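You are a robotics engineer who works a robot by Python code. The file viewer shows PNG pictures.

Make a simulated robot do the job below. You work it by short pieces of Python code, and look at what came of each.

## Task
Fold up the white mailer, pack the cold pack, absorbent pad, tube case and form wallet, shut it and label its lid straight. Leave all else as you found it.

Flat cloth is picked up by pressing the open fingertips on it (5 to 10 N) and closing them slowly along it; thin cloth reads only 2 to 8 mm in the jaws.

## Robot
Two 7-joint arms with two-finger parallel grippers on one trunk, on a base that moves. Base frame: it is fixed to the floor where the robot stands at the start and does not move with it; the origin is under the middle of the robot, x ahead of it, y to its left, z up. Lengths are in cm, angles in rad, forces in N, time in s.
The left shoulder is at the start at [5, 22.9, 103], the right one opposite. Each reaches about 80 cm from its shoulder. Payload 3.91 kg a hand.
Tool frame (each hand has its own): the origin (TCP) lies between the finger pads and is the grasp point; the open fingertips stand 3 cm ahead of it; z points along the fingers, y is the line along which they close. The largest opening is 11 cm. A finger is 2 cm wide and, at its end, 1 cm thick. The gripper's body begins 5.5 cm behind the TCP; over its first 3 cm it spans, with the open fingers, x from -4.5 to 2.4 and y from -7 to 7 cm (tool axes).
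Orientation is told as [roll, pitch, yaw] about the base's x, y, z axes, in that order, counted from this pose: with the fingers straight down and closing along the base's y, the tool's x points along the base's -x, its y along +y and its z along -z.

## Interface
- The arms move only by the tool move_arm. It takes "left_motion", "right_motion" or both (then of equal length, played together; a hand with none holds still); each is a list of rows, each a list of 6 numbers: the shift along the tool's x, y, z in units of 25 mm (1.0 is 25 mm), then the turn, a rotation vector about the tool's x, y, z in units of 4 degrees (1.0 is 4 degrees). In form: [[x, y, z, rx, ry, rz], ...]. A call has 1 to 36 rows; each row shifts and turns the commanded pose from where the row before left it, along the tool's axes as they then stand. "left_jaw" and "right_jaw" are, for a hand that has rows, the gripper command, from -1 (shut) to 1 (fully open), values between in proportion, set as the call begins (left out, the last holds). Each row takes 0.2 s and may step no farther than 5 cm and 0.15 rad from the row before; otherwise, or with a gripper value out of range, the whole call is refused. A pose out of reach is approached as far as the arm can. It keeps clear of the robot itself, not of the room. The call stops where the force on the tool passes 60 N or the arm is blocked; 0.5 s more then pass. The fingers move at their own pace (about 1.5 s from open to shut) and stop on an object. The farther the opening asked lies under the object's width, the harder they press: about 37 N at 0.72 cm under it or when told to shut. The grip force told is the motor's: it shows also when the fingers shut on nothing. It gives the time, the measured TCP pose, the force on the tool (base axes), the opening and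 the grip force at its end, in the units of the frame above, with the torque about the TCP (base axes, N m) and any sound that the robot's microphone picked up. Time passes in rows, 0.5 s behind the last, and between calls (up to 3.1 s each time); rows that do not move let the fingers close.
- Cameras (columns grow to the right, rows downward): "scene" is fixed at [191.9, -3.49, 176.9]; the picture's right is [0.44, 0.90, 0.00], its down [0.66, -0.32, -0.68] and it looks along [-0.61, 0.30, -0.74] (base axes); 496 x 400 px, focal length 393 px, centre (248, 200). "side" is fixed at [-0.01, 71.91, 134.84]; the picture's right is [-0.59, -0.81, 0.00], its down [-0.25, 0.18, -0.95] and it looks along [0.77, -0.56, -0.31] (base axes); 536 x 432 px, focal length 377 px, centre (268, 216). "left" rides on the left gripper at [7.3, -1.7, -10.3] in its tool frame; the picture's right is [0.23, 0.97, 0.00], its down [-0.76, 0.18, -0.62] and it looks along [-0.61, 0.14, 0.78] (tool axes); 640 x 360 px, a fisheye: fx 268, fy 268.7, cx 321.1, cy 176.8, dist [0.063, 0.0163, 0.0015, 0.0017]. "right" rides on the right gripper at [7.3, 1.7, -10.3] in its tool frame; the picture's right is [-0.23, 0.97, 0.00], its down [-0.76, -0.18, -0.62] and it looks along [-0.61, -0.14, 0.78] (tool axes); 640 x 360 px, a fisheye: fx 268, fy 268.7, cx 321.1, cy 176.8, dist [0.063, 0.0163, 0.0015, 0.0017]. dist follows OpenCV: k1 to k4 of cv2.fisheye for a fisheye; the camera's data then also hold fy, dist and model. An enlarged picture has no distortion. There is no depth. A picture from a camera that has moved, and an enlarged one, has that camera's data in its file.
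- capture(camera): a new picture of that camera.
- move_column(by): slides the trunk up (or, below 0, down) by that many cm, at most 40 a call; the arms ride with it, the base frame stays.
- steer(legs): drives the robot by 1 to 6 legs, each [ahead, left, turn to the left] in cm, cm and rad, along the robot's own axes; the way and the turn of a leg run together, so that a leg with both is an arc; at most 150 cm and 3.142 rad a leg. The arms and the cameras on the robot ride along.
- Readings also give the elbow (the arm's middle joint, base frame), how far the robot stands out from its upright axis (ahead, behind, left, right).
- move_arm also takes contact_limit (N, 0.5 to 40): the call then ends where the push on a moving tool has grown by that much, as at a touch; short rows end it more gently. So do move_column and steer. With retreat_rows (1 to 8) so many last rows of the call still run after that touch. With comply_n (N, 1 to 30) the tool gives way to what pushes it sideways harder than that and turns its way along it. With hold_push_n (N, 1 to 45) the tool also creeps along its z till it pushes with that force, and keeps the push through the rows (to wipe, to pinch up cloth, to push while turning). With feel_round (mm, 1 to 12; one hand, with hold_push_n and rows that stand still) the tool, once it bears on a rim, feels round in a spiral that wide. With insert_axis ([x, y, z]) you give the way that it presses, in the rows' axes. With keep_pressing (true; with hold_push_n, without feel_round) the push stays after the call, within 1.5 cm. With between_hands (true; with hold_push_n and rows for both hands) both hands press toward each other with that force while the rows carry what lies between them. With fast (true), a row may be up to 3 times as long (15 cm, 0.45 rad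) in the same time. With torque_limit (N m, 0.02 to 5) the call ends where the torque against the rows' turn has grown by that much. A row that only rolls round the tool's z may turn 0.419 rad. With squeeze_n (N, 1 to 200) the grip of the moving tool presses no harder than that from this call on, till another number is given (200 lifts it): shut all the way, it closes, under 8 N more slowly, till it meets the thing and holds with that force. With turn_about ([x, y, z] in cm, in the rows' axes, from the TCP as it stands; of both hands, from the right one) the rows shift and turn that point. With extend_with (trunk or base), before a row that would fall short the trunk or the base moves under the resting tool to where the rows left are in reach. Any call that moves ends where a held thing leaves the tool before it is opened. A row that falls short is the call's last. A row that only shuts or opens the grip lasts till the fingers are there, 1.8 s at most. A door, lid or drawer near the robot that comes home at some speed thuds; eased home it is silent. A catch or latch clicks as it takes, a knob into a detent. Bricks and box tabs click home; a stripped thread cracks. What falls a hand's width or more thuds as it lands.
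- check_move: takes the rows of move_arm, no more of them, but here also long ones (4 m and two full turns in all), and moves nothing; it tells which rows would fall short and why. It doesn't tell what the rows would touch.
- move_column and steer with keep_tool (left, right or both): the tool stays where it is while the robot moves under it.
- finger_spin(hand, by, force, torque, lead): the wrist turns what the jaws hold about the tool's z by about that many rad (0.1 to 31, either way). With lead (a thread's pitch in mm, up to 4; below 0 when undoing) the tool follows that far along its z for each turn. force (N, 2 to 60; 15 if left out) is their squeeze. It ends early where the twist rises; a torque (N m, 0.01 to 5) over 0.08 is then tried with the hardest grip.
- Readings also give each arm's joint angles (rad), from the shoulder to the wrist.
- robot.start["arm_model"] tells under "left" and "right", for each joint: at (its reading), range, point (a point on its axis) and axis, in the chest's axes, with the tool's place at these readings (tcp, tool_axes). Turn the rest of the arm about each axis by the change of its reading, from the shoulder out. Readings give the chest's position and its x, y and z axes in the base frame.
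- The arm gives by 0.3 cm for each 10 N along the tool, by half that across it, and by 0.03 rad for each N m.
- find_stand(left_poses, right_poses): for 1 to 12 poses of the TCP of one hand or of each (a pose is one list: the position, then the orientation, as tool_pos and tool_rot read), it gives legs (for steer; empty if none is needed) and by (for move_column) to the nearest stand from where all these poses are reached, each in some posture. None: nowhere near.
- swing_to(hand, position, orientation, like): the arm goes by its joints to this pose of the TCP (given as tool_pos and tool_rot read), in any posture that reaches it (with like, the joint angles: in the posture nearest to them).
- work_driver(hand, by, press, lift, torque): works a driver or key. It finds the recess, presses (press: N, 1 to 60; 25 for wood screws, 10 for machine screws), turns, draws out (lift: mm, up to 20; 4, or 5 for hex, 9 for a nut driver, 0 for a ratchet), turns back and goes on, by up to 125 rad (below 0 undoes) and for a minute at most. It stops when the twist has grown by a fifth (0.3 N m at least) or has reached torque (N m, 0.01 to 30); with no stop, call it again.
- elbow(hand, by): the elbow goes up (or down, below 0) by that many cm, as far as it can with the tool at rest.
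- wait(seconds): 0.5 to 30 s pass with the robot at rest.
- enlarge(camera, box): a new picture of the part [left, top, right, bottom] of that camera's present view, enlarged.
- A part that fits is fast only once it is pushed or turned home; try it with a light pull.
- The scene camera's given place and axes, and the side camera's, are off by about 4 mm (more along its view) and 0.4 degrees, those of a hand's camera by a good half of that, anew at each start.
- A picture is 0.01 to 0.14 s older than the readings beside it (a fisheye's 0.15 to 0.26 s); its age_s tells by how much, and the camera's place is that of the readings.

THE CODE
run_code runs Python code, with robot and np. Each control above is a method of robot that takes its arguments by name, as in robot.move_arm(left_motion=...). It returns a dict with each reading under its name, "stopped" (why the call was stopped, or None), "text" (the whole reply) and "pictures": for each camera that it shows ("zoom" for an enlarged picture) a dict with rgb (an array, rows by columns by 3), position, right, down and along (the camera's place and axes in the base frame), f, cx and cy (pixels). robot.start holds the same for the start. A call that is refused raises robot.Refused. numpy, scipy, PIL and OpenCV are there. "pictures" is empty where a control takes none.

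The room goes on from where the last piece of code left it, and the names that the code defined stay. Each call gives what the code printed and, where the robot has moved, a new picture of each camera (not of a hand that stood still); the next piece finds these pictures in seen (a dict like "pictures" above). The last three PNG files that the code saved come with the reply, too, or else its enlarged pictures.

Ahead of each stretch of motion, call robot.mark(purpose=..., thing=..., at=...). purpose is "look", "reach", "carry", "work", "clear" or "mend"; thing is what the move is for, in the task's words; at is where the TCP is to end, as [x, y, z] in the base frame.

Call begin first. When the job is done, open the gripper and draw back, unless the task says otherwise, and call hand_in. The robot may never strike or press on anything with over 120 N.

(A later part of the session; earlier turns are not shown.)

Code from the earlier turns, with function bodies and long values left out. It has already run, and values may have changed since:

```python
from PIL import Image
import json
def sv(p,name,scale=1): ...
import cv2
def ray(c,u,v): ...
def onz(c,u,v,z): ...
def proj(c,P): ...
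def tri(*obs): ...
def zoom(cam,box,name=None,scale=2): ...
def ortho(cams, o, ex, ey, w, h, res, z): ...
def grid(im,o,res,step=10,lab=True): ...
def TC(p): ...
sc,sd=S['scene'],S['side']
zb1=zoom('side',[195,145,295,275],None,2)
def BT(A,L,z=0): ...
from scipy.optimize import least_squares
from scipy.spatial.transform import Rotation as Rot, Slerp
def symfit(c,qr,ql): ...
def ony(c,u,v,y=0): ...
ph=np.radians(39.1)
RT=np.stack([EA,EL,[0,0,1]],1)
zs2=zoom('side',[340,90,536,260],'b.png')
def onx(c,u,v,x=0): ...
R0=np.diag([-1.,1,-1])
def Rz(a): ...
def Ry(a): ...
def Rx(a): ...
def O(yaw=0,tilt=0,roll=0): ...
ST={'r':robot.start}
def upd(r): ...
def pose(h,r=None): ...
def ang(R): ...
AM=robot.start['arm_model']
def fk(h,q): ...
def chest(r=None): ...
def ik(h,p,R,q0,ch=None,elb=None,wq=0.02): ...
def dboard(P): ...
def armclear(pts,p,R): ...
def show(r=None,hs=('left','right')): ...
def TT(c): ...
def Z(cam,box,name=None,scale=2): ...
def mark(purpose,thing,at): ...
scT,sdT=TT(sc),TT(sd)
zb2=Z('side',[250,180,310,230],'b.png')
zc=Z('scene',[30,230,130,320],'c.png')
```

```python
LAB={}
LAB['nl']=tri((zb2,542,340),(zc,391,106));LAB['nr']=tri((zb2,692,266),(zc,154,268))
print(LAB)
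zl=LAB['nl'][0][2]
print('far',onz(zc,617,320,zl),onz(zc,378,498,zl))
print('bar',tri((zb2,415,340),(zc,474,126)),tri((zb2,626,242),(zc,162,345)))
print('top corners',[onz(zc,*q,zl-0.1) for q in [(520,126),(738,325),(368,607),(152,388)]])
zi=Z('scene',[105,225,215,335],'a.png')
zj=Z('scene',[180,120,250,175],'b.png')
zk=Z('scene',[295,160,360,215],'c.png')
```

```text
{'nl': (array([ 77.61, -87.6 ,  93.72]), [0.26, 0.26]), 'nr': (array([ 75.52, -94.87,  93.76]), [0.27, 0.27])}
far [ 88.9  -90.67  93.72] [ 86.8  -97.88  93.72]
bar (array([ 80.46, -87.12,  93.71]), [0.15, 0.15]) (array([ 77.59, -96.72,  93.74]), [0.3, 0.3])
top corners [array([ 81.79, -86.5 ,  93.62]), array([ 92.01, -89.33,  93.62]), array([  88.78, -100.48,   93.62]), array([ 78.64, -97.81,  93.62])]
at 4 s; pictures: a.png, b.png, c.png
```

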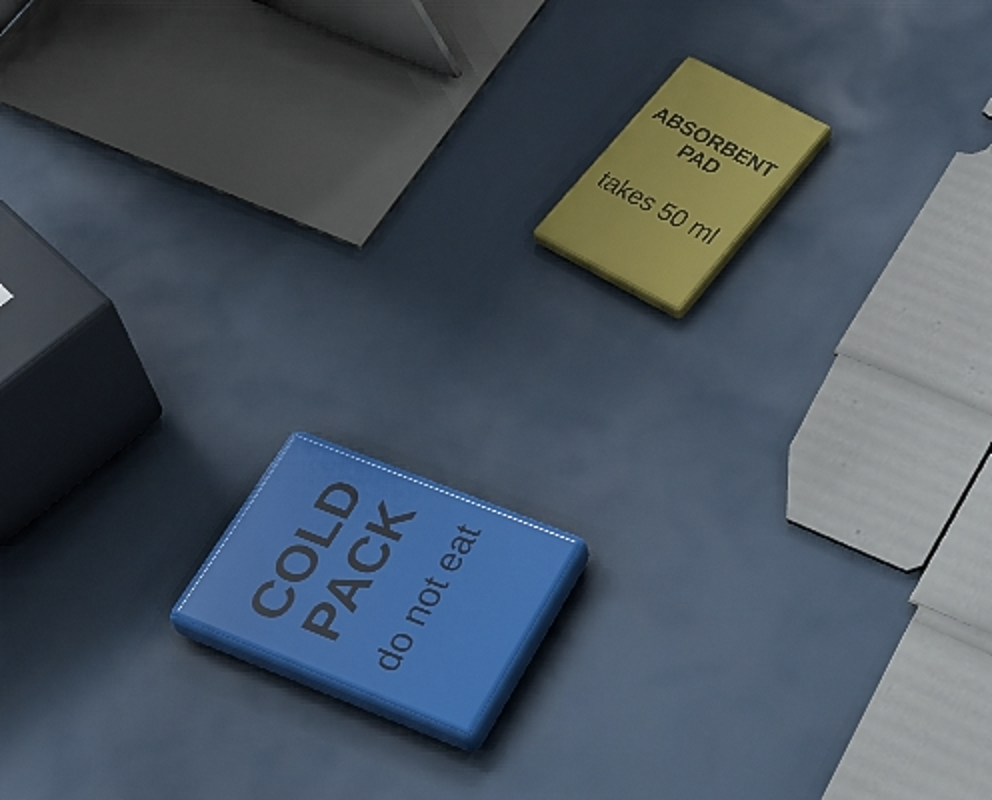

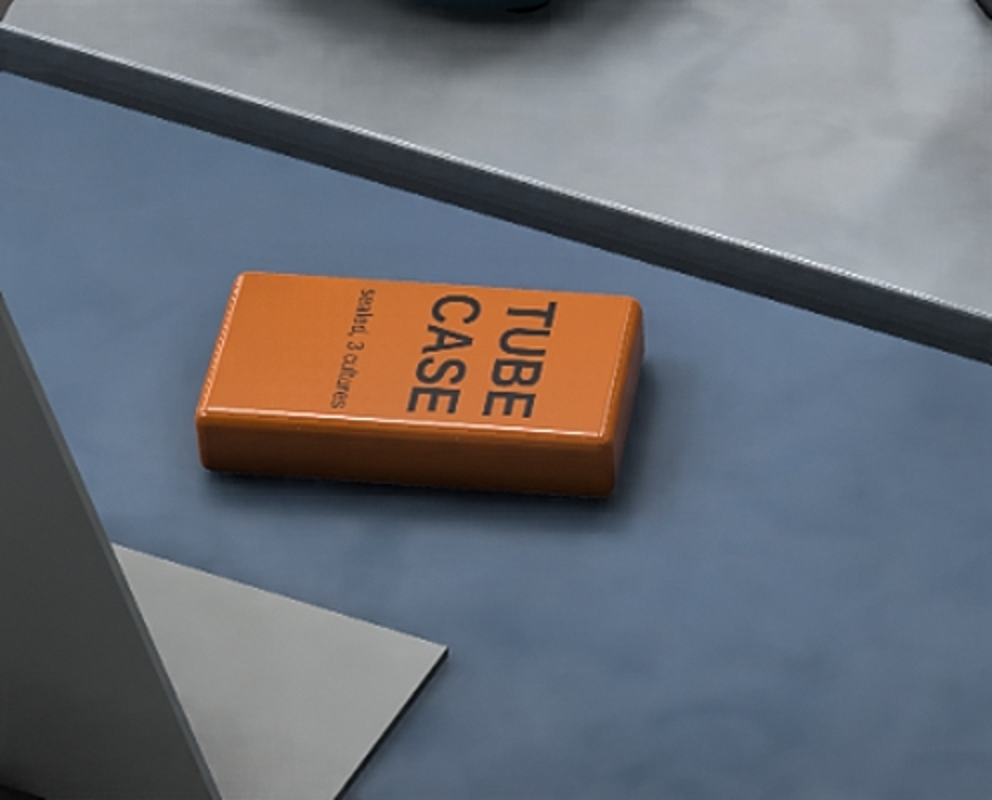

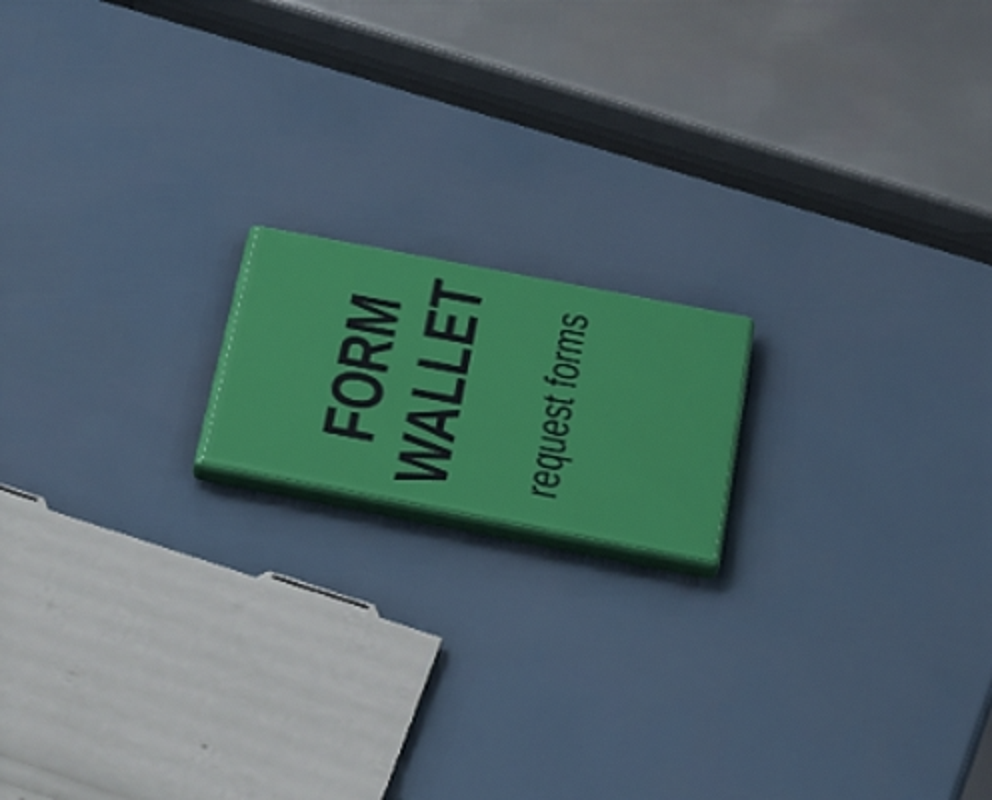

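```python
print('incub top',ony(TT(zs2),340,82,-98))
print('bench',tri((scT,165.7,116.5),(sdT,277,308)))
def rect(c,qs,z):
    P=np.array([onz(c,*q,z) for q in qs]);e=[P[(i+1)%4]-P[i] for i in range(4)]
    print('  c',P.mean(0),'len',[round(np.linalg.norm(x),2) for x in e],'dir',[round(np.degrees(np.arctan2(x[1],x[0])),1) for x in e]);return P
print('pad');PAD=rect(zi,[(690,56),(831,126),(680,310),(533,233)],86.95)
print('cold');COLD=rect(zi,[(297,430),(590,541),(475,738),(169,611)],87.6)
print('tube');TUBE=rect(zj,[(241,270),(642,297),(613,441),(195,412)],88.2)
print('wal');WAL=rect(zk,[(251,225),(754,318),(718,567),(194,465)],86.8)
cp,cR=chest()
d=cR.T@(np.array([33,-41.5,0])-[cp[0],cp[1],0])
mark('reach','white mailer',[74,-54,131])
r=upd(robot.steer(legs=[[float(d[0]),float(d[1]),0],[8,-1.5,float(np.radians(39.1))]])); show()
print(r['robot x, y, heading'],r['stands out'])
```

```text
incub top [ 37.38 -98.   130.18]
bench (array([ 63.21, -20.95,  85.97]), [0.19, 0.19])
pad
  c [103.96 -72.83  86.95] len [np.float64(6.79), np.float64(9.77), np.float64(6.83), np.float64(9.83)] dir [np.float64(-5.5), np.float64(-95.6), np.float64(175.0), np.float64(84.1)]
cold
  c [103.48 -91.83  87.6 ] len [np.float64(11.79), np.float64(7.67), np.float64(11.95), np.float64(7.56)] dir [np.float64(3.3), np.float64(-86.9), np.float64(-177.3), np.float64(92.0)]
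tube
  c [ 88.71 -30.94  88.2 ] len [np.float64(10.26), np.float64(5.61), np.float64(10.41), np.float64(5.6)] dir [np.float64(18.9), np.float64(-70.1), np.float64(-161.1), np.float64(108.3)]
wal
  c [132.09 -32.55  86.8 ] len [np.float64(11.34), np.float64(7.87), np.float64(11.37), np.float64(7.85)] dir [np.float64(9.6), np.float64(-80.2), np.float64(-170.6), np.float64(99.7)]
t 8.8 stopped: None chest [ 39.9  -45.57 126.74] hd 0.6
  left tcp [ 84.95 -12.39 124.33] tip [ 84.95 -12.39 121.33] ytr [ 0.61 -0.    0.06] F [-0.87  0.19 -0.2 ] M [-0.01  0.02 -0.01] w 11.03 0.1
     q [ 1.74  1.   -1.26  1.63 -1.44  2.01 -2.47] elb [ 62.42   2.59 130.39] clr [42.68 35.99 28.94 33.92]
  right tcp [ 74.18 -53.63 131.39] tip [ 74.18 -53.63 128.39] ytr [ 0.72 -0.    0.  ] F [0.38 0.47 0.4 ] M [ 0.02 -0.03  0.04] w 11.02 0.0
     q [ 1.9   0.47 -1.14  1.84 -1.1   2.01 -1.59] elb [ 72.03 -80.48 136.6 ] clr [24.06 24.76 26.2  34.64]
[59.81, -9.94, 0.695] [50.2, 29.5, 54.7, 41.8]
at 9 s; pictures: scene, right, left, side
```

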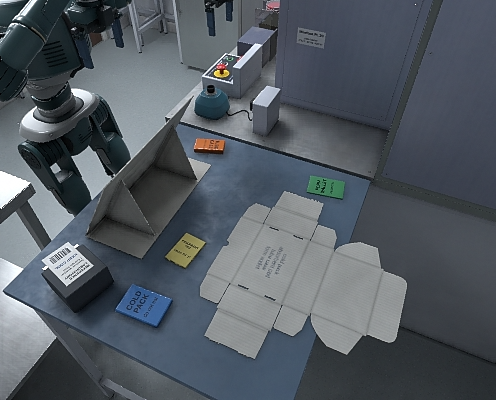

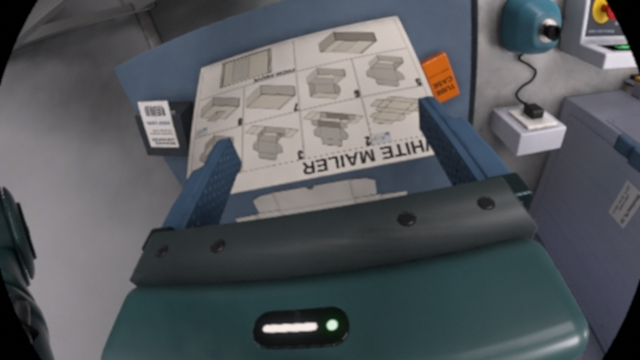

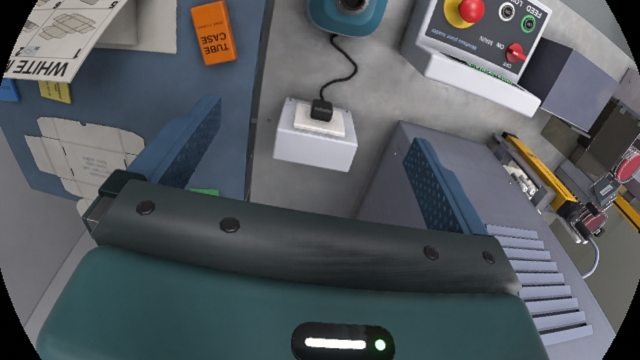

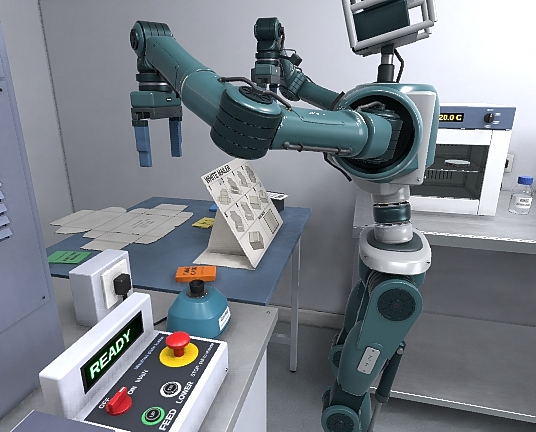

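```python
sv(seen['side'],'a.png',2.2)
cp,cR=chest()
for nm,q,dl in [('pelvis front',(360,243),5),('pelvis back',(431,255),12),('thigh hi',(366,290),14),('thigh',(348,330),14),('thigh low',(333,370),15),('knee',(322,420),17),('chest front',(335,150),0),('rthigh',(358,285),-10)]:
    print(nm,ony(sdT,*q,cp[1]+dl)-[cp[0],cp[1],0])
zz=Z('scene',[0,60,160,230],'b.png')
```

```text
pelvis front [ 5.14  5.   96.88]
pelvis back [-11.37  12.    98.25]
thigh hi [ 2.79 14.   88.01]
thigh [ 6.42 14.   75.71]
thigh low [ 9.56 15.   63.13]
knee [11.61 17.   47.24]
chest front [ 13.45  -0.   120.51]
rthigh [  4.66 -10.    76.58]
at 9 s; pictures: a.png, b.png
```

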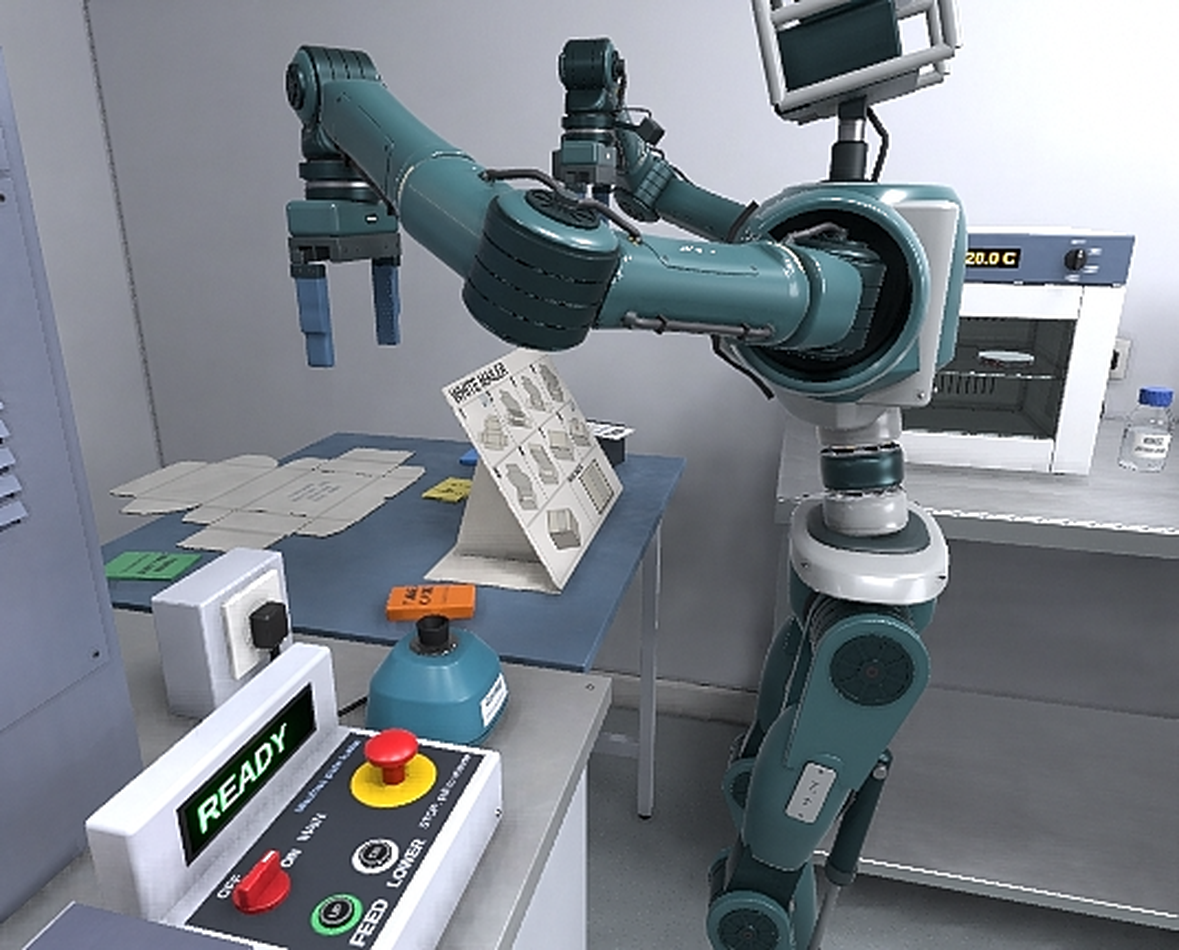

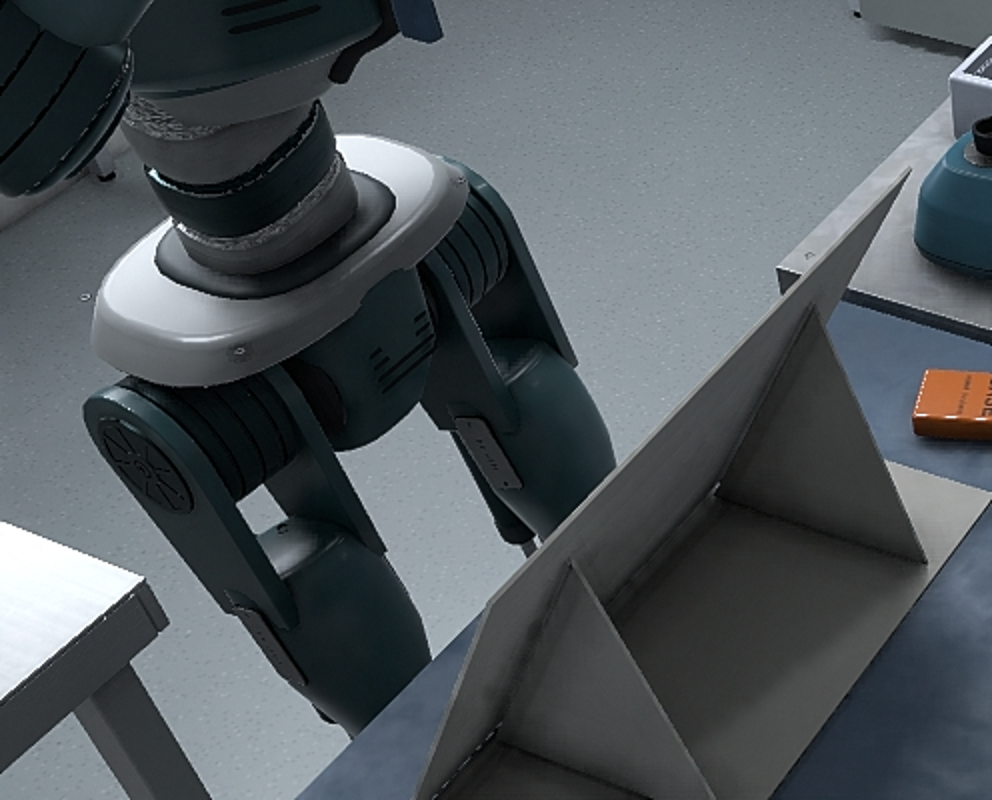

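```python
cp,cR=chest()
d=cR.T@(np.array([57,-51,0])-[cp[0],cp[1],0])
mark('reach','white mailer',[91,-59.5,131])
r=upd(robot.steer(legs=[[float(d[0]),float(d[1]),-0.010]])); show()
print(r['robot x, y, heading'],r['stands out'])
```

```text
t 12.2 stopped: stopped in leg 1: the robot was blocked (the scanner: something stands in the base's way); the commanded pose is now the measured one chest [ 43.39 -46.71 126.72] hd 0.5
  left tcp [ 88.44 -13.62 124.36] tip [ 88.44 -13.61 121.36] ytr [ 0.55 -0.    0.06] F [ 0.53 -0.3  -0.3 ] M [0.02 0.01 0.01] w 11.03 0.0
     q [ 1.74  1.   -1.26  1.63 -1.44  2.01 -2.47] elb [ 65.98   1.42 130.38] clr [39.46 34.93 27.66 31.99]
  right tcp [ 77.69 -54.99 131.34] tip [ 77.69 -54.99 128.34] ytr [ 0.61 -0.    0.  ] F [ 0.62 -0.5  -0.3 ] M [-0.01 -0.03 -0.03] w 11.02 0.0
     q [ 1.9   0.47 -1.14  1.84 -1.1   2.01 -1.59] elb [ 75.45 -81.67 136.58] clr [22.14 22.84 24.54 32.51]
[63.18, -8.96, 0.693] [50.2, 29.5, 54.7, 41.8]
at 12 s; pictures: scene, right, left, side
```

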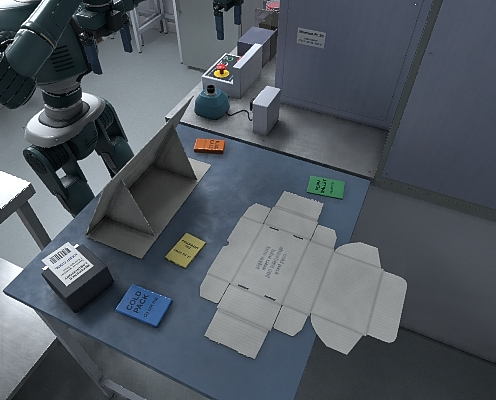

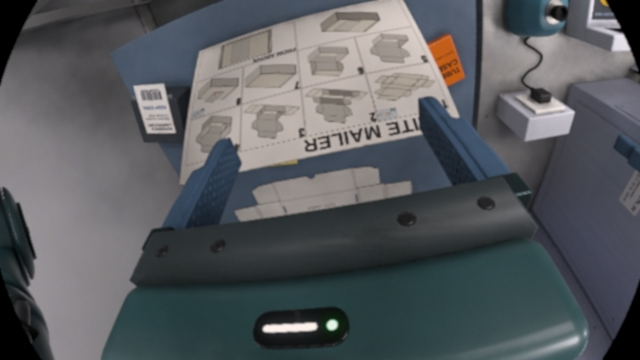

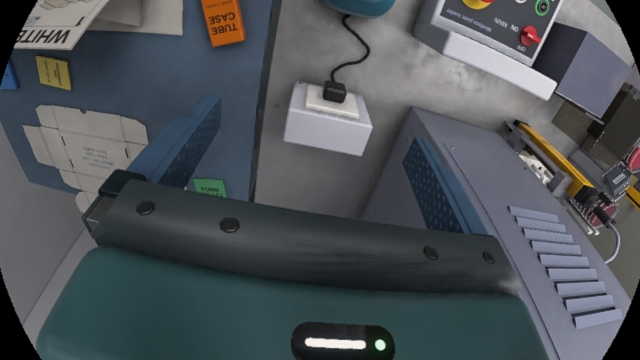

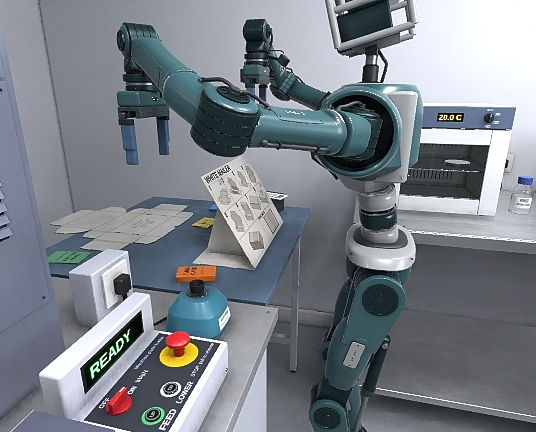

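```python
mark('reach','white mailer',[90,-54.5,131])
r=upd(robot.steer(legs=[[12.5,0.4,-0.008]])); show()
print(r['robot x, y, heading'],r['stands out'])
```

```text
t 15.9 stopped: stopped in leg 1: the robot was blocked (the scanner: something stands in the base's way); the commanded pose is now the measured one chest [ 47.79 -46.41 126.61] hd 0.5
  left tcp [ 93.08 -13.52 124.45] tip [ 93.08 -13.52 121.45] ytr [ 0.61 -0.   -0.06] F [-0.81 -0.37  0.7 ] M [0.   0.02 0.02] w 11.03 0.1
     q [ 1.74  1.   -1.26  1.63 -1.44  2.01 -2.47] elb [ 70.45   1.68 130.27] clr [36.18 35.04 27.96 31.17]
  right tcp [ 81.98 -54.75 131.2 ] tip [ 81.98 -54.75 128.2 ] ytr [ 0.49 -0.06 -0.06] F [-0.29 -0.67  0.1 ] M [-0.01 -0.04  0.  ] w 11.02 0.2
     q [ 1.9   0.47 -1.14  1.84 -1.1   2.01 -1.59] elb [ 79.81 -81.42 136.47] clr [20.06 20.76 22.91 30.16]
[66.38, -6.0, 0.694] [50.2, 29.5, 54.7, 41.8]
at 16 s; pictures: scene, right, left, side
```

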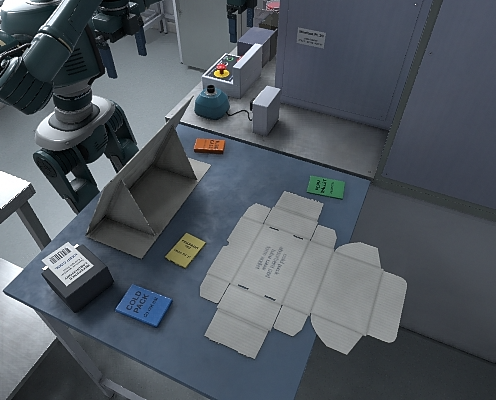

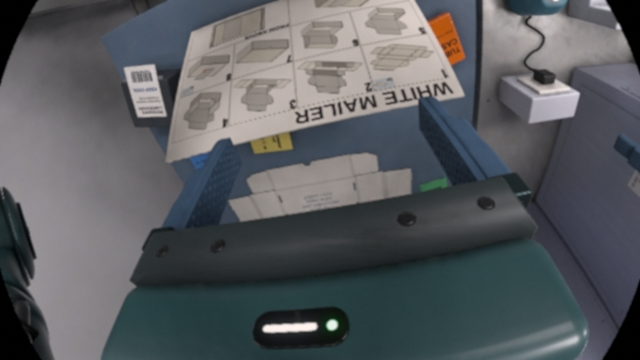

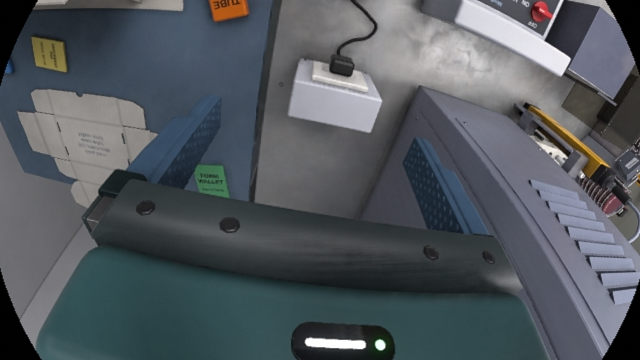

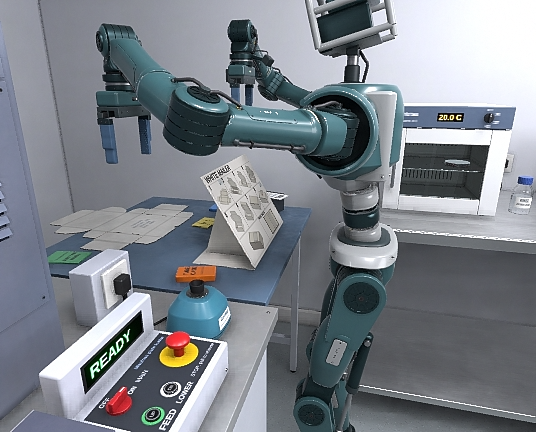

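```python
import os,glob
fs=sorted(glob.glob('*'));print([f for f in fs if 'zoom' not in f])
for f in fs:
    if 'right' in f:
        print(f,Image.open(f).info if f.endswith('png') else '')
```

```text
['a.png', 'b.png', 'c.png', 'now.json', 'pics', 'printed.txt']
at 16 s; pictures: none, as the robot has not moved
```

```python
fs=sorted(glob.glob('pics/*'));print([f for f in fs if 'zoom' not in f])
for f in fs:
    if 'right' in f and f.endswith('png'):
        print(f,Image.open(f).info)
```

```text
['pics/000_left.json', 'pics/000_left.png', 'pics/000_right.json', 'pics/000_right.png', 'pics/000_scene.json', 'pics/000_scene.png', 'pics/000_side.json', 'pics/000_side.png', 'pics/001_left.json', 'pics/001_left.png', 'pics/001_right.json', 'pics/001_right.png', 'pics/001_scene.json', 'pics/001_scene.png', 'pics/001_side.json', 'pics/001_side.png', 'pics/061_left.json', 'pics/061_left.png', 'pics/061_right.json', 'pics/061_right.png', 'pics/061_scene.json', 'pics/061_scene.png', 'pics/061_side.json', 'pics/061_side.png', 'pics/069_left.json', 'pics/069_left.png', 'pics/069_right.json', 'pics/069_right.png', 'pics/069_scene.json', 'pics/069_scene.png', 'pics/069_side.json', 'pics/069_side.png', 'pics/072_left.json', 'pics/072_left.png', 'pics/072_right.json', 'pics/072_right.png', 'pics/072_scene.json', 'pics/072_scene.png', 'pics/072_side.json', 'pics/072_side.png', 'pics/074_left.json', 'pics/074_left.png', 'pics/074_right.json', 'pics/074_right.png', 'pics/074_scene.json', 'pics/074_scene.png', 'pics/074_side.json', 'pics/074_side.png']
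pics/000_right.png {}
pics/001_right.png {}
pics/061_right.png {}
pics/069_right.png {}
pics/072_right.png {}
pics/074_right.png {}
at 16 s; pictures: none, as the robot has not moved
```

```python
def load(n):
    c=json.load(open('pics/%s.json'%n));c['rgb']=np.array(Image.open('pics/%s.png'%n).convert('RGB'));return c
c=load('061_right');print({k:v for k,v in c.items() if k!='rgb'})
c=TT(c)
im=ortho([c],(-90,-150),(1,0),(0,1),200,150,5,90.4)
sv(grid(im,(-90,-150),5,10),'a.png')
sv(c,'b.png',2)
cr=TT(seen['right']);cl=TT(seen['left'])
print(tri((cr,166,162),(TT(zb1),540,58)),tri((cr,465,97),(TT(zb1),241,211),(scT,193.5,96)))
sv(seen['side'],'c.png',2)
```

```text
{'position': [27.05, -6.75, 141.49], 'right': [0.2265, 0.974, 0.001], 'down': [0.7612, -0.1776, 0.6237], 'along': [0.6077, -0.1405, -0.7816], 'f': 268.0, 'cx': 321.1, 'cy': 176.8, 'fy': 268.7, 'dist': [0.063, 0.0163, 0.0015, 0.0017], 'model': 'fisheye', 'age_s': 0.241}
(array([ 89.15, -79.01, 113.27]), [0.16, 0.16]) (array([ 89.16, -38.59, 112.58]), [0.21, 0.29, 0.34])
at 16 s; pictures: a.png, b.png, c.png
```

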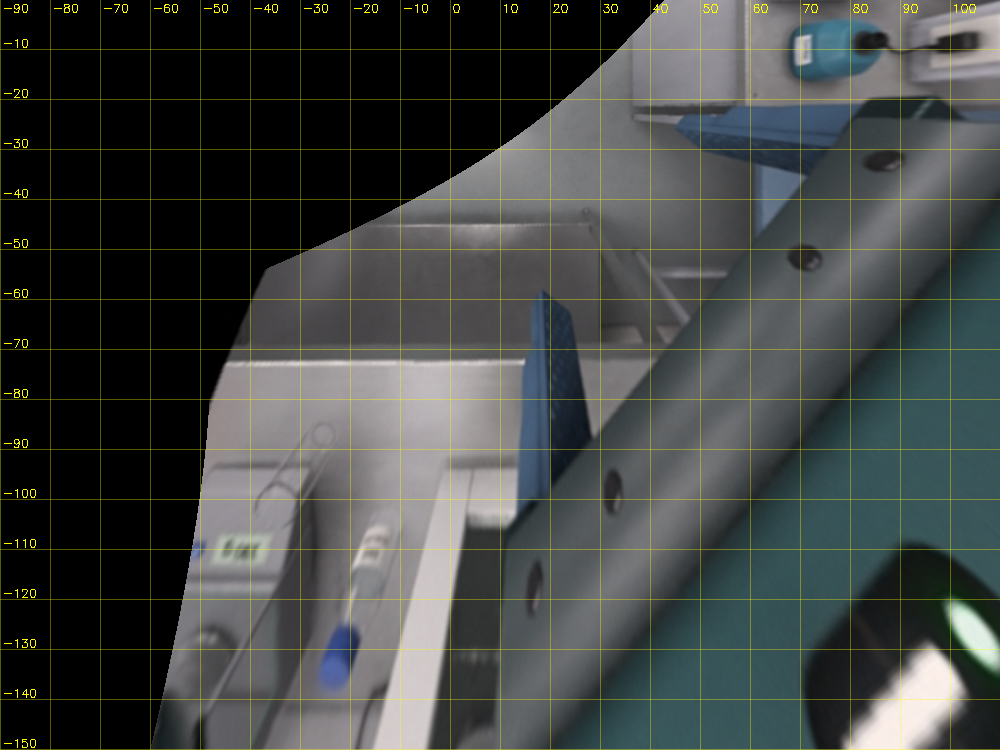

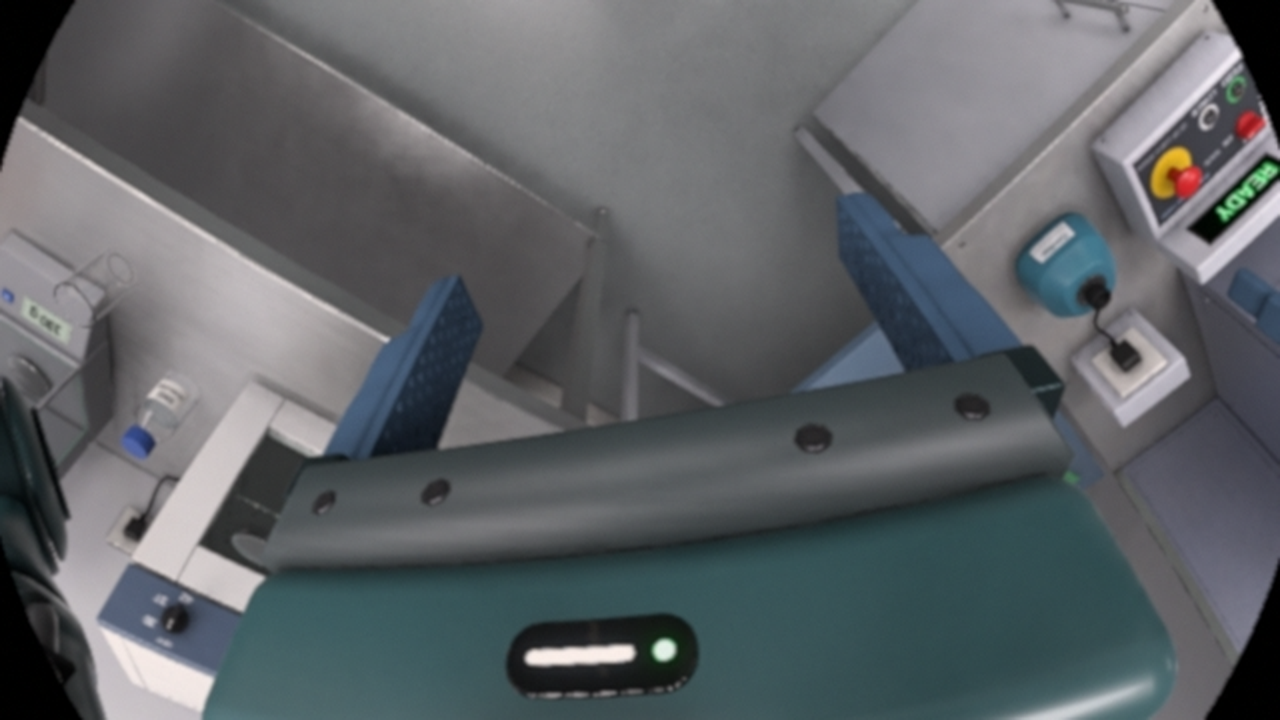

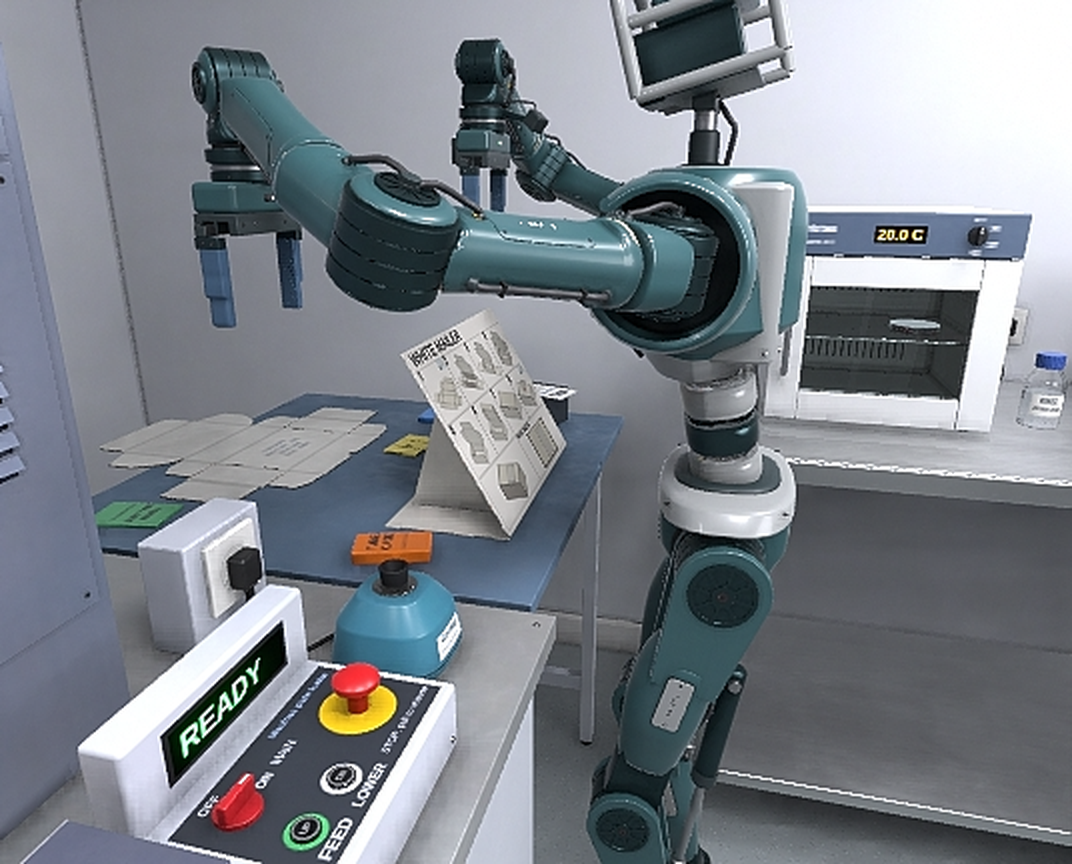

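```python
CMD={h:pose(h) for h in ('left','right')}
def sync(*hs):
    for h in hs or ('left','right'): CMD[h]=pose(h)
def jaw(w): return float(np.clip(w/11.0*2-1,-1,1))
def dense(start,wps,v,w,blend):
    P=[np.array(start[0],float)]+[np.array(x[0],float) for x in wps];Rs=[start[1]]
    for x in wps: Rs.append(x[1] if x[1] is not None else Rs[-1])
    vs=[(x[2] if len(x)>2 else v) for x in wps]
    n=len(P)-1;sl=Slerp(np.arange(n+1),Rot.from_matrix(np.array(Rs)))
    Lg=[np.linalg.norm(P[i+1]-P[i]) for i in range(n)]
    us=np.linspace(0,n,n*60+1);out=[]
    for u in us:
        i=min(int(u),n-1);p=P[i]+(u-i)*(P[i+1]-P[i]);k=int(round(u))
        if blend>0 and 0<k<n and Lg[k-1]>1e-6 and Lg[k]>1e-6:
            a=min(.5,blend/Lg[k-1]);b=min(.5,blend/Lg[k])
            if k-a<=u<=k+b:
                t=.5*(u-k+a)/a if u<k else .5+.5*(u-k)/b
                p=(1-t)**2*(P[k]+a*(P[k-1]-P[k]))+2*t*(1-t)*P[k]+t*t*(P[k]+b*(P[k+1]-P[k]))
        out.append(p)
    out=np.array(out);rr=sl(us)
    dv=np.array([vs[min(int(u),n-1)] for u in (us[1:]+us[:-1])/2])
    ds=np.maximum(np.linalg.norm(np.diff(out,axis=0),axis=1)/dv,np.degrees((rr[:-1].inv()*rr[1:]).magnitude())/w)+1e-9
    return us,np.r_[0,np.cumsum(ds)],out,sl
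def sample(d,N,ramp):
    us,s,out,sl=d;t=np.arange(N)+.5
    vel=np.minimum(1,np.minimum(t,N-t)/ramp) if ramp>0 else np.ones(N)
    f=np.cumsum(vel)/vel.sum();u=np.clip(np.interp(f*s[-1],s,us),0,us[-1])
    return [(np.array([np.interp(x,us,out[:,j]) for j in range(3)]),sl(x).as_matrix()) for x in u]
def torows(start,seq):
    p,R=start;rows=[]
    for q,Q in seq:
        rows.append([float(x) for x in np.r_[R.T@(q-p)/2.5,np.degrees(Rot.from_matrix(R.T@Q).as_rotvec())/4]]);p,R=q,Q
    return rows
def plan(L=None,R=None,v=3.5,w=7.5,blend=3,ramp=1.5,N=None):
    D={h:dense(CMD[h],x,v,w,blend) for h,x in (('left',L),('right',R)) if x}
    n=N or max(1,int(np.ceil(max(d[1][-1] for d in D.values())+ramp)))
    return {h:sample(d,n,ramp) for h,d in D.items()}
def run(seqs,lj=None,rj=None,hold=0,quiet=False,**kw):
    seqs={h:list(s)+[s[-1]]*hold for h,s in seqs.items()}
    n=len(next(iter(seqs.values())));k=int(np.ceil(n/36));m=int(np.ceil(n/k))
    for i in range(0,n,m):
        a={}
        for h,s in seqs.items():
            a[h+'_motion']=torows(CMD[h],s[i:i+m])
            j=lj if h=='left' else rj
            if j is not None and i==0: a[h+'_jaw']=jaw(j)
        r=upd(robot.move_arm(**a,**kw))
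        for h,s in seqs.items(): CMD[h]=s[i:i+m][-1]
        if r['stopped'] or 'hold_push_n' in kw or 'comply_n' in kw:
            sync(*seqs.keys())
        if r['stopped']: break
    if not quiet: show(r,tuple(seqs.keys()))
    return r
def go(L=None,R=None,v=3.5,w=7.5,blend=3,ramp=1.5,N=None,**kw): return run(plan(L,R,v,w,blend,ramp,N),**kw)
def chk(seqs,sim=True):
    a={}
    for h,s in seqs.items():
        st=int(np.ceil(len(s)/36));s2=s[st-1::st] if len(s)%st==0 else s[st-1::st]+[s[-1]]
        a[h+'_motion']=torows(CMD[h],s2)
    print(len(s),'rows:',robot.check_move(**a)['text'])
    if sim:
        for h,s in seqs.items():
            q=np.array(ST['r'][h+'_joint angles']);cl=[];es=[]
            for p,Rm in s:
                q,e,pts=ik(h,p,Rm,q);cl.append(armclear(pts,p,Rm));es.append(e)
            print(' ',h,'q',q,'err %.2f'%max(es),'elb',pts[3],'minclr',np.min(cl,0))
def ty(a): return Rot.from_euler('y',a,degrees=True).as_matrix()
pd=np.array([0.516,0,0.857])
RB=O(-90,0,-31)@ty(25)
print(RB[:,2],RB[:,1],RB[:,0])
GB=np.array([89.4,-60.5,112.9])-2.0*pd
s=plan(R=[(GB-6.5*RB[:,2],RB)]);chk(s)
```

```text
[-0.47  0.42 -0.78] [ 0.86  0.   -0.52] [0.22 0.91 0.36]
16 rows: every row is in reach
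  right q [ 1.6   0.78 -1.47  1.49 -0.88  1.74 -0.63] err 0.00 elb [ 76.59 -89.44 127.39] minclr [15.6  11.5   6.49 13.99]
at 16 s; pictures: scene, side
```

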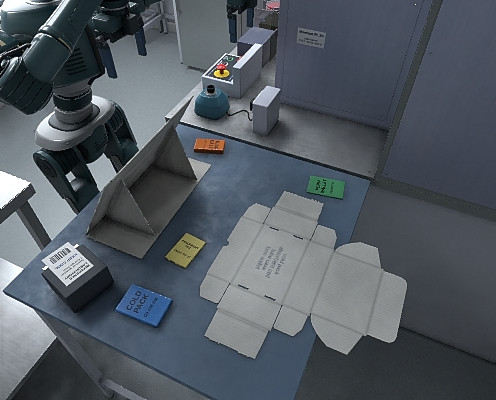

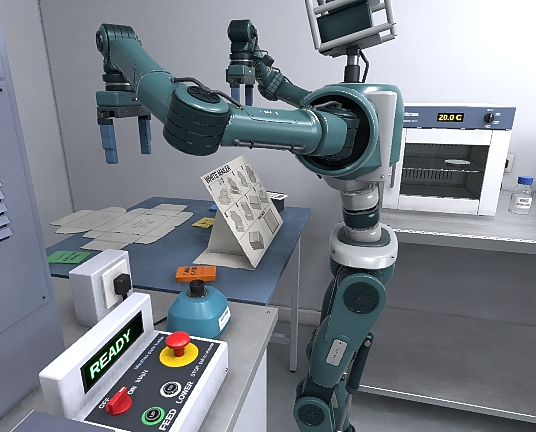

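```python
mark('reach','instruction board that blocks the mailer',GB)
r=run(s,rj=4.0)
```

```text
t 19.5 stopped: None chest [ 47.96 -46.58 127.06] hd 0.5
  right tcp [ 91.46 -63.45 116.09] tip [ 90.06 -62.18 113.76] ytr [-103.39  -21.26  -33.46] F [0.  0.  0.1] M [ 0.03 -0.03  0.  ] w 3.94 0.1
     q [ 1.78  0.77 -1.76  1.49 -0.74  1.63 -0.73] elb [ 76.45 -89.45 131.71] clr [18.87 13.68  6.39 13.89]
at 19 s; pictures: scene, right, side
```

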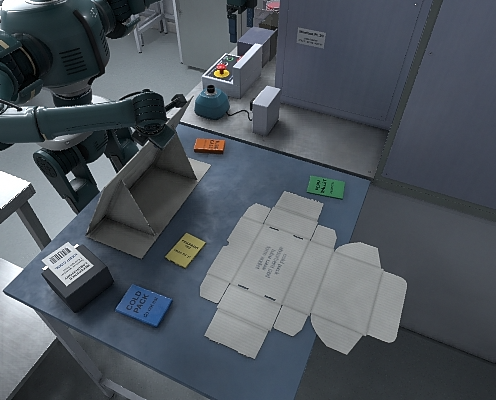

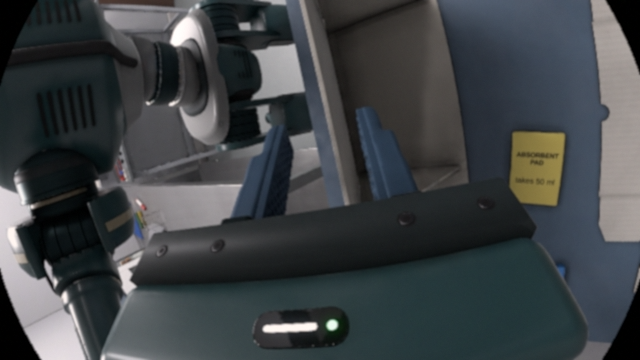

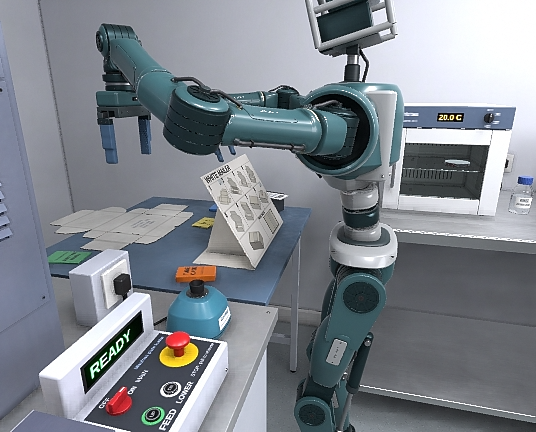

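```python
def overlay(c,lines,name,scale=2,col=(255,0,0)):
    im=np.array(Image.fromarray(c['rgb']).resize((int(c['rgb'].shape[1]*scale),int(c['rgb'].shape[0]*scale)),Image.BICUBIC))
    for ln in lines:
        ln=np.array(ln,float)
        if len(ln)==1:
            q=(proj(c,ln)[0]+.5)*scale-.5;cv2.circle(im,tuple(int(round(x)) for x in q),3,(0,255,0),1);continue
        P=np.concatenate([ln[i]+np.linspace(0,1,12)[:,None]*(ln[i+1]-ln[i]) for i in range(len(ln)-1)])
        if c.get('model')!='fisheye': P=P[(P-c['position'])@c['along']>0.5]
        if len(P)<2: continue
        q=(proj(c,P)+.5)*scale-.5;cv2.polylines(im,[np.round(np.clip(q,-1e4,1e4)*16).astype(np.int32)],False,col,1,cv2.LINE_AA,4)
    sv(im,name)
def tips(h):
    p,R=pose(h);w=ST['r'][h+'_grip_width']/2
    return [[p+R@np.array([x,s*y,3]) for x,y in [(-1,w),(1,w),(1,w+1),(-1,w+1),(-1,w)]] for s in (1,-1)]
def cam(n): return TT(robot.capture(camera=n)['pictures'][n])
cr=cam('right')
overlay(cr,[[[89.4,-40,112.9],[89.4,-80,112.9]],[[73.8,-40,86.5],[73.8,-80,86.5]],list(PAD)+[PAD[0]]]+tips('right'),'a.png')
```

```text
at 19 s; pictures: a.png
```

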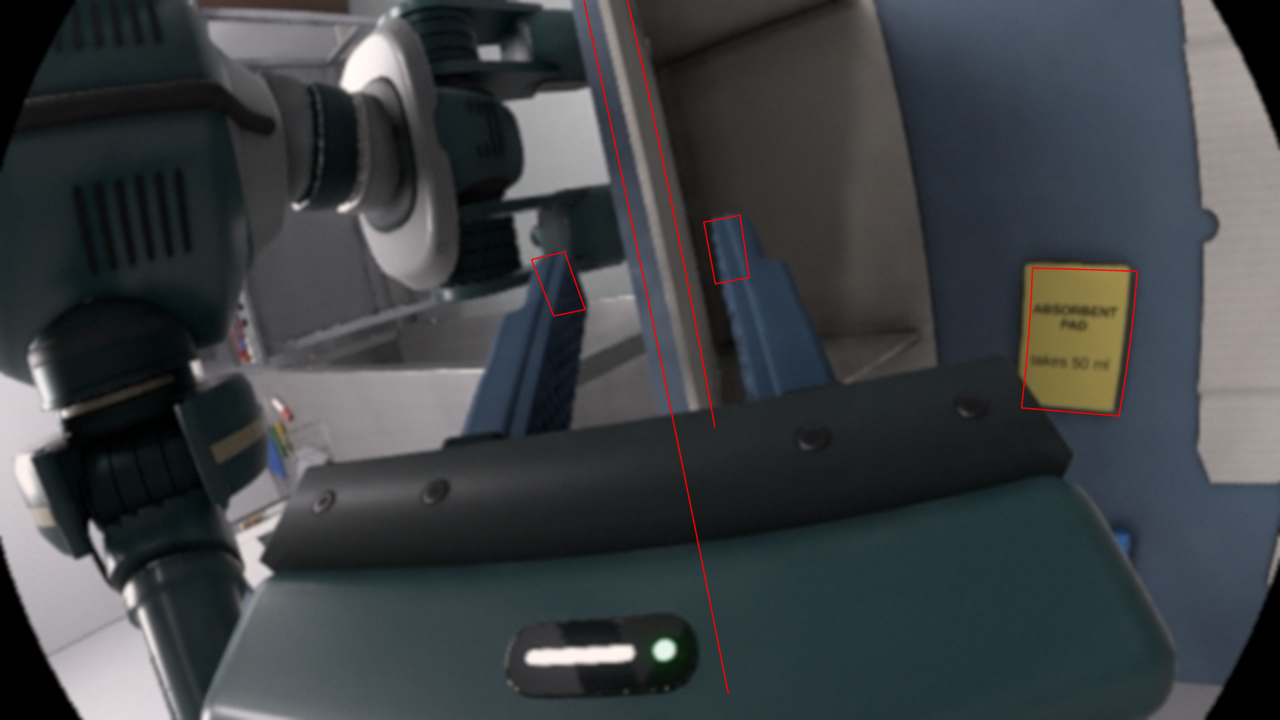

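```python
GB=GB+0.4*RB[:,1]
r=go(R=[(GB,RB)],v=1.5,quiet=True)
print(r['stopped'],r['right_ft_force'])
r=run({'right':[CMD['right']]},rj=0,hold=2)
mark('carry','instruction board that blocks the mailer',GB+[0,0,1.5])
r=go(R=[(GB+[0,0,1.5],RB)],v=0.25,contact_limit=12,hold=2)
```

```text
None [0.0, -1.0, -0.1]
t 22.5 stopped: None chest [ 47.96 -46.58 127.01] hd 0.5
  right tcp [ 88.97 -60.48 111.16] tip [ 87.58 -59.2  108.83] ytr [-103.16  -21.72  -33.23] F [-0.8   1.55  1.1 ] M [ 0.17 -0.17  0.08] w 0.28 37.0
     q [ 1.72  0.77 -1.81  1.63 -0.78  1.45 -0.7 ] elb [ 76.7  -89.45 130.04] clr [17.47  9.63  0.88  8.39]
t 24.7 stopped: None chest [ 47.99 -46.59 127.01] hd 0.5
  right tcp [ 88.79 -60.79 112.74] tip [ 87.4  -59.52 110.4 ] ytr [-103.39  -21.37  -33.29] F [-0.14 -0.01 -2.9 ] M [-0.01 -0.14  0.03] w 0.28 37.6
     q [ 1.75  0.78 -1.8   1.64 -0.77  1.48 -0.68] elb [ 76.43 -89.73 130.66] clr [18.18 10.95  2.18  9.67]
at 25 s; pictures: scene, right, side
```

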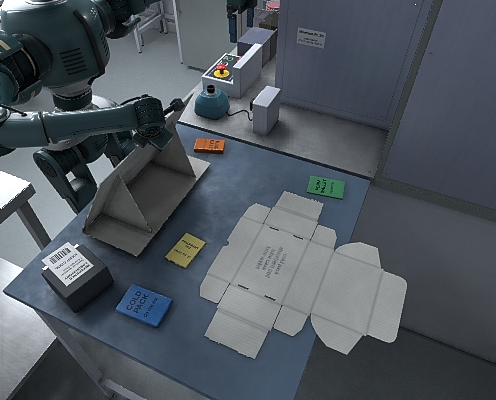

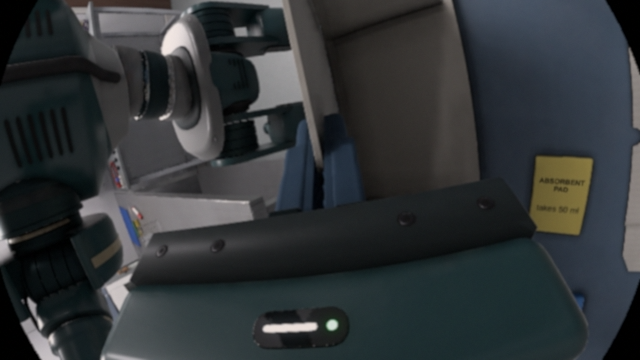

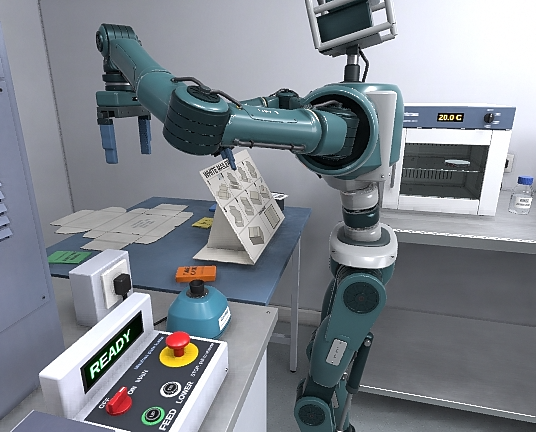

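```python
BOARD0=dict(grip=pose('right'),lift=1.55,GB=GB.copy(),RB=RB.copy(),chest=chest())
c61=TT(load('061_right'));s61=TT(load('061_side'))
print('incub fr bottom',tri((c61,254/2,379/2),(TT(zs2),842,638)))
print('incub fr top',tri((c61,101/2,612/2),(TT(zs2),970,87)))
print('glass',onz(c61,120/2,270/2,90.4))
print('handle',ony(TT(zs2),352,318,-91),ony(TT(zs2),340,490,-91))
def twist(p0,p1):
    th=np.radians(p1[2]-p0[2]);a=np.radians(p0[2])+th/2;d=np.array(p1[:2])-np.array(p0[:2])
    k=1 if abs(th)<1e-6 else (th/2)/np.sin(th/2)
    return [float(k*(np.cos(a)*d[0]+np.sin(a)*d[1])),float(k*(-np.sin(a)*d[0]+np.cos(a)*d[1])),float(th)]
def base():
    cp,cR=chest();x,y,h=ST['r']['robot x, y, heading'];p=RT.T@np.array([x,y,0]);return np.array([p[0],p[1],np.degrees(h-ph)])
def simlegs(p0,legs,pts):
    p=np.array(p0,float)
    for lg in legs:
        for i in range(50):
            a=np.radians(p[2])+lg[2]/100;p+=np.array([np.cos(a)*lg[0]-np.sin(a)*lg[1],np.sin(a)*lg[0]+np.cos(a)*lg[1],np.degrees(lg[2])])/50
            if i%10==9:
                a=np.radians(p[2]);M=np.array([[np.cos(a),-np.sin(a)],[np.sin(a),np.cos(a)]]);print(p.round(0),[tuple((p[:2]+M@np.array(q)).round(0).astype(int).tolist()) for q in pts])
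b=base();print(b)
w1=[30,-34,-25];w2=[15,-37,-90]
legs=[twist(b,w1),twist(w1,w2)]
simlegs(b,legs,[(45.7,-34),(45.7,8),(49.7,-22),(28.5,-43),(45,32.6)])
chk(plan(R=[(GB+[0,0,8.5],RB)]))
```

```text
incub fr bottom (array([ -0.04, -90.34,  92.65]), [0.06, 0.06])
incub fr top (array([  2.31, -79.61, 130.85]), [0.27, 0.27])
glass [-25.25 -87.48  90.4 ]
handle [ 35.31 -91.   113.96] [ 34.9  -91.   101.18]
[ 47.73 -46.52   0.66]
[ 44. -45.  -4.] [(87, -82), (90, -40), (92, -70), (69, -90), (91, -16)]
[ 40. -42. -10.] [(79, -84), (86, -42), (85, -72), (61, -90), (90, -18)]
[ 36. -40. -15.] [(72, -84), (83, -44), (79, -74), (53, -89), (88, -20)]
[ 33. -37. -20.] [(64, -85), (79, -45), (72, -75), (45, -87), (86, -22)]
[ 30. -34. -25.] [(57, -84), (75, -46), (66, -75), (38, -85), (85, -23)]
[ 27. -36. -38.] [(43, -91), (68, -58), (53, -84), (23, -87), (83, -38)]
[ 24. -37. -51.] [(27, -94), (59, -68), (39, -90), (9, -86), (78, -52)]
[ 21. -38. -64.] [(11, -94), (49, -75), (23, -92), (-5, -82), (70, -64)]
[ 18. -38. -77.] [(-5, -90), (36, -81), (8, -91), (-17, -75), (60, -74)]
[ 15. -37. -90.] [(-19, -83), (23, -83), (-7, -87), (-28, -66), (48, -82)]
4 rows: every row is in reach
  right q [ 1.86  0.77 -1.74  1.62 -0.69  1.58 -0.6 ] err 0.00 elb [ 76.06 -89.5  133.29] minclr [18.33 11.3   2.71 10.17]
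at 25 s; pictures: scene, side
```

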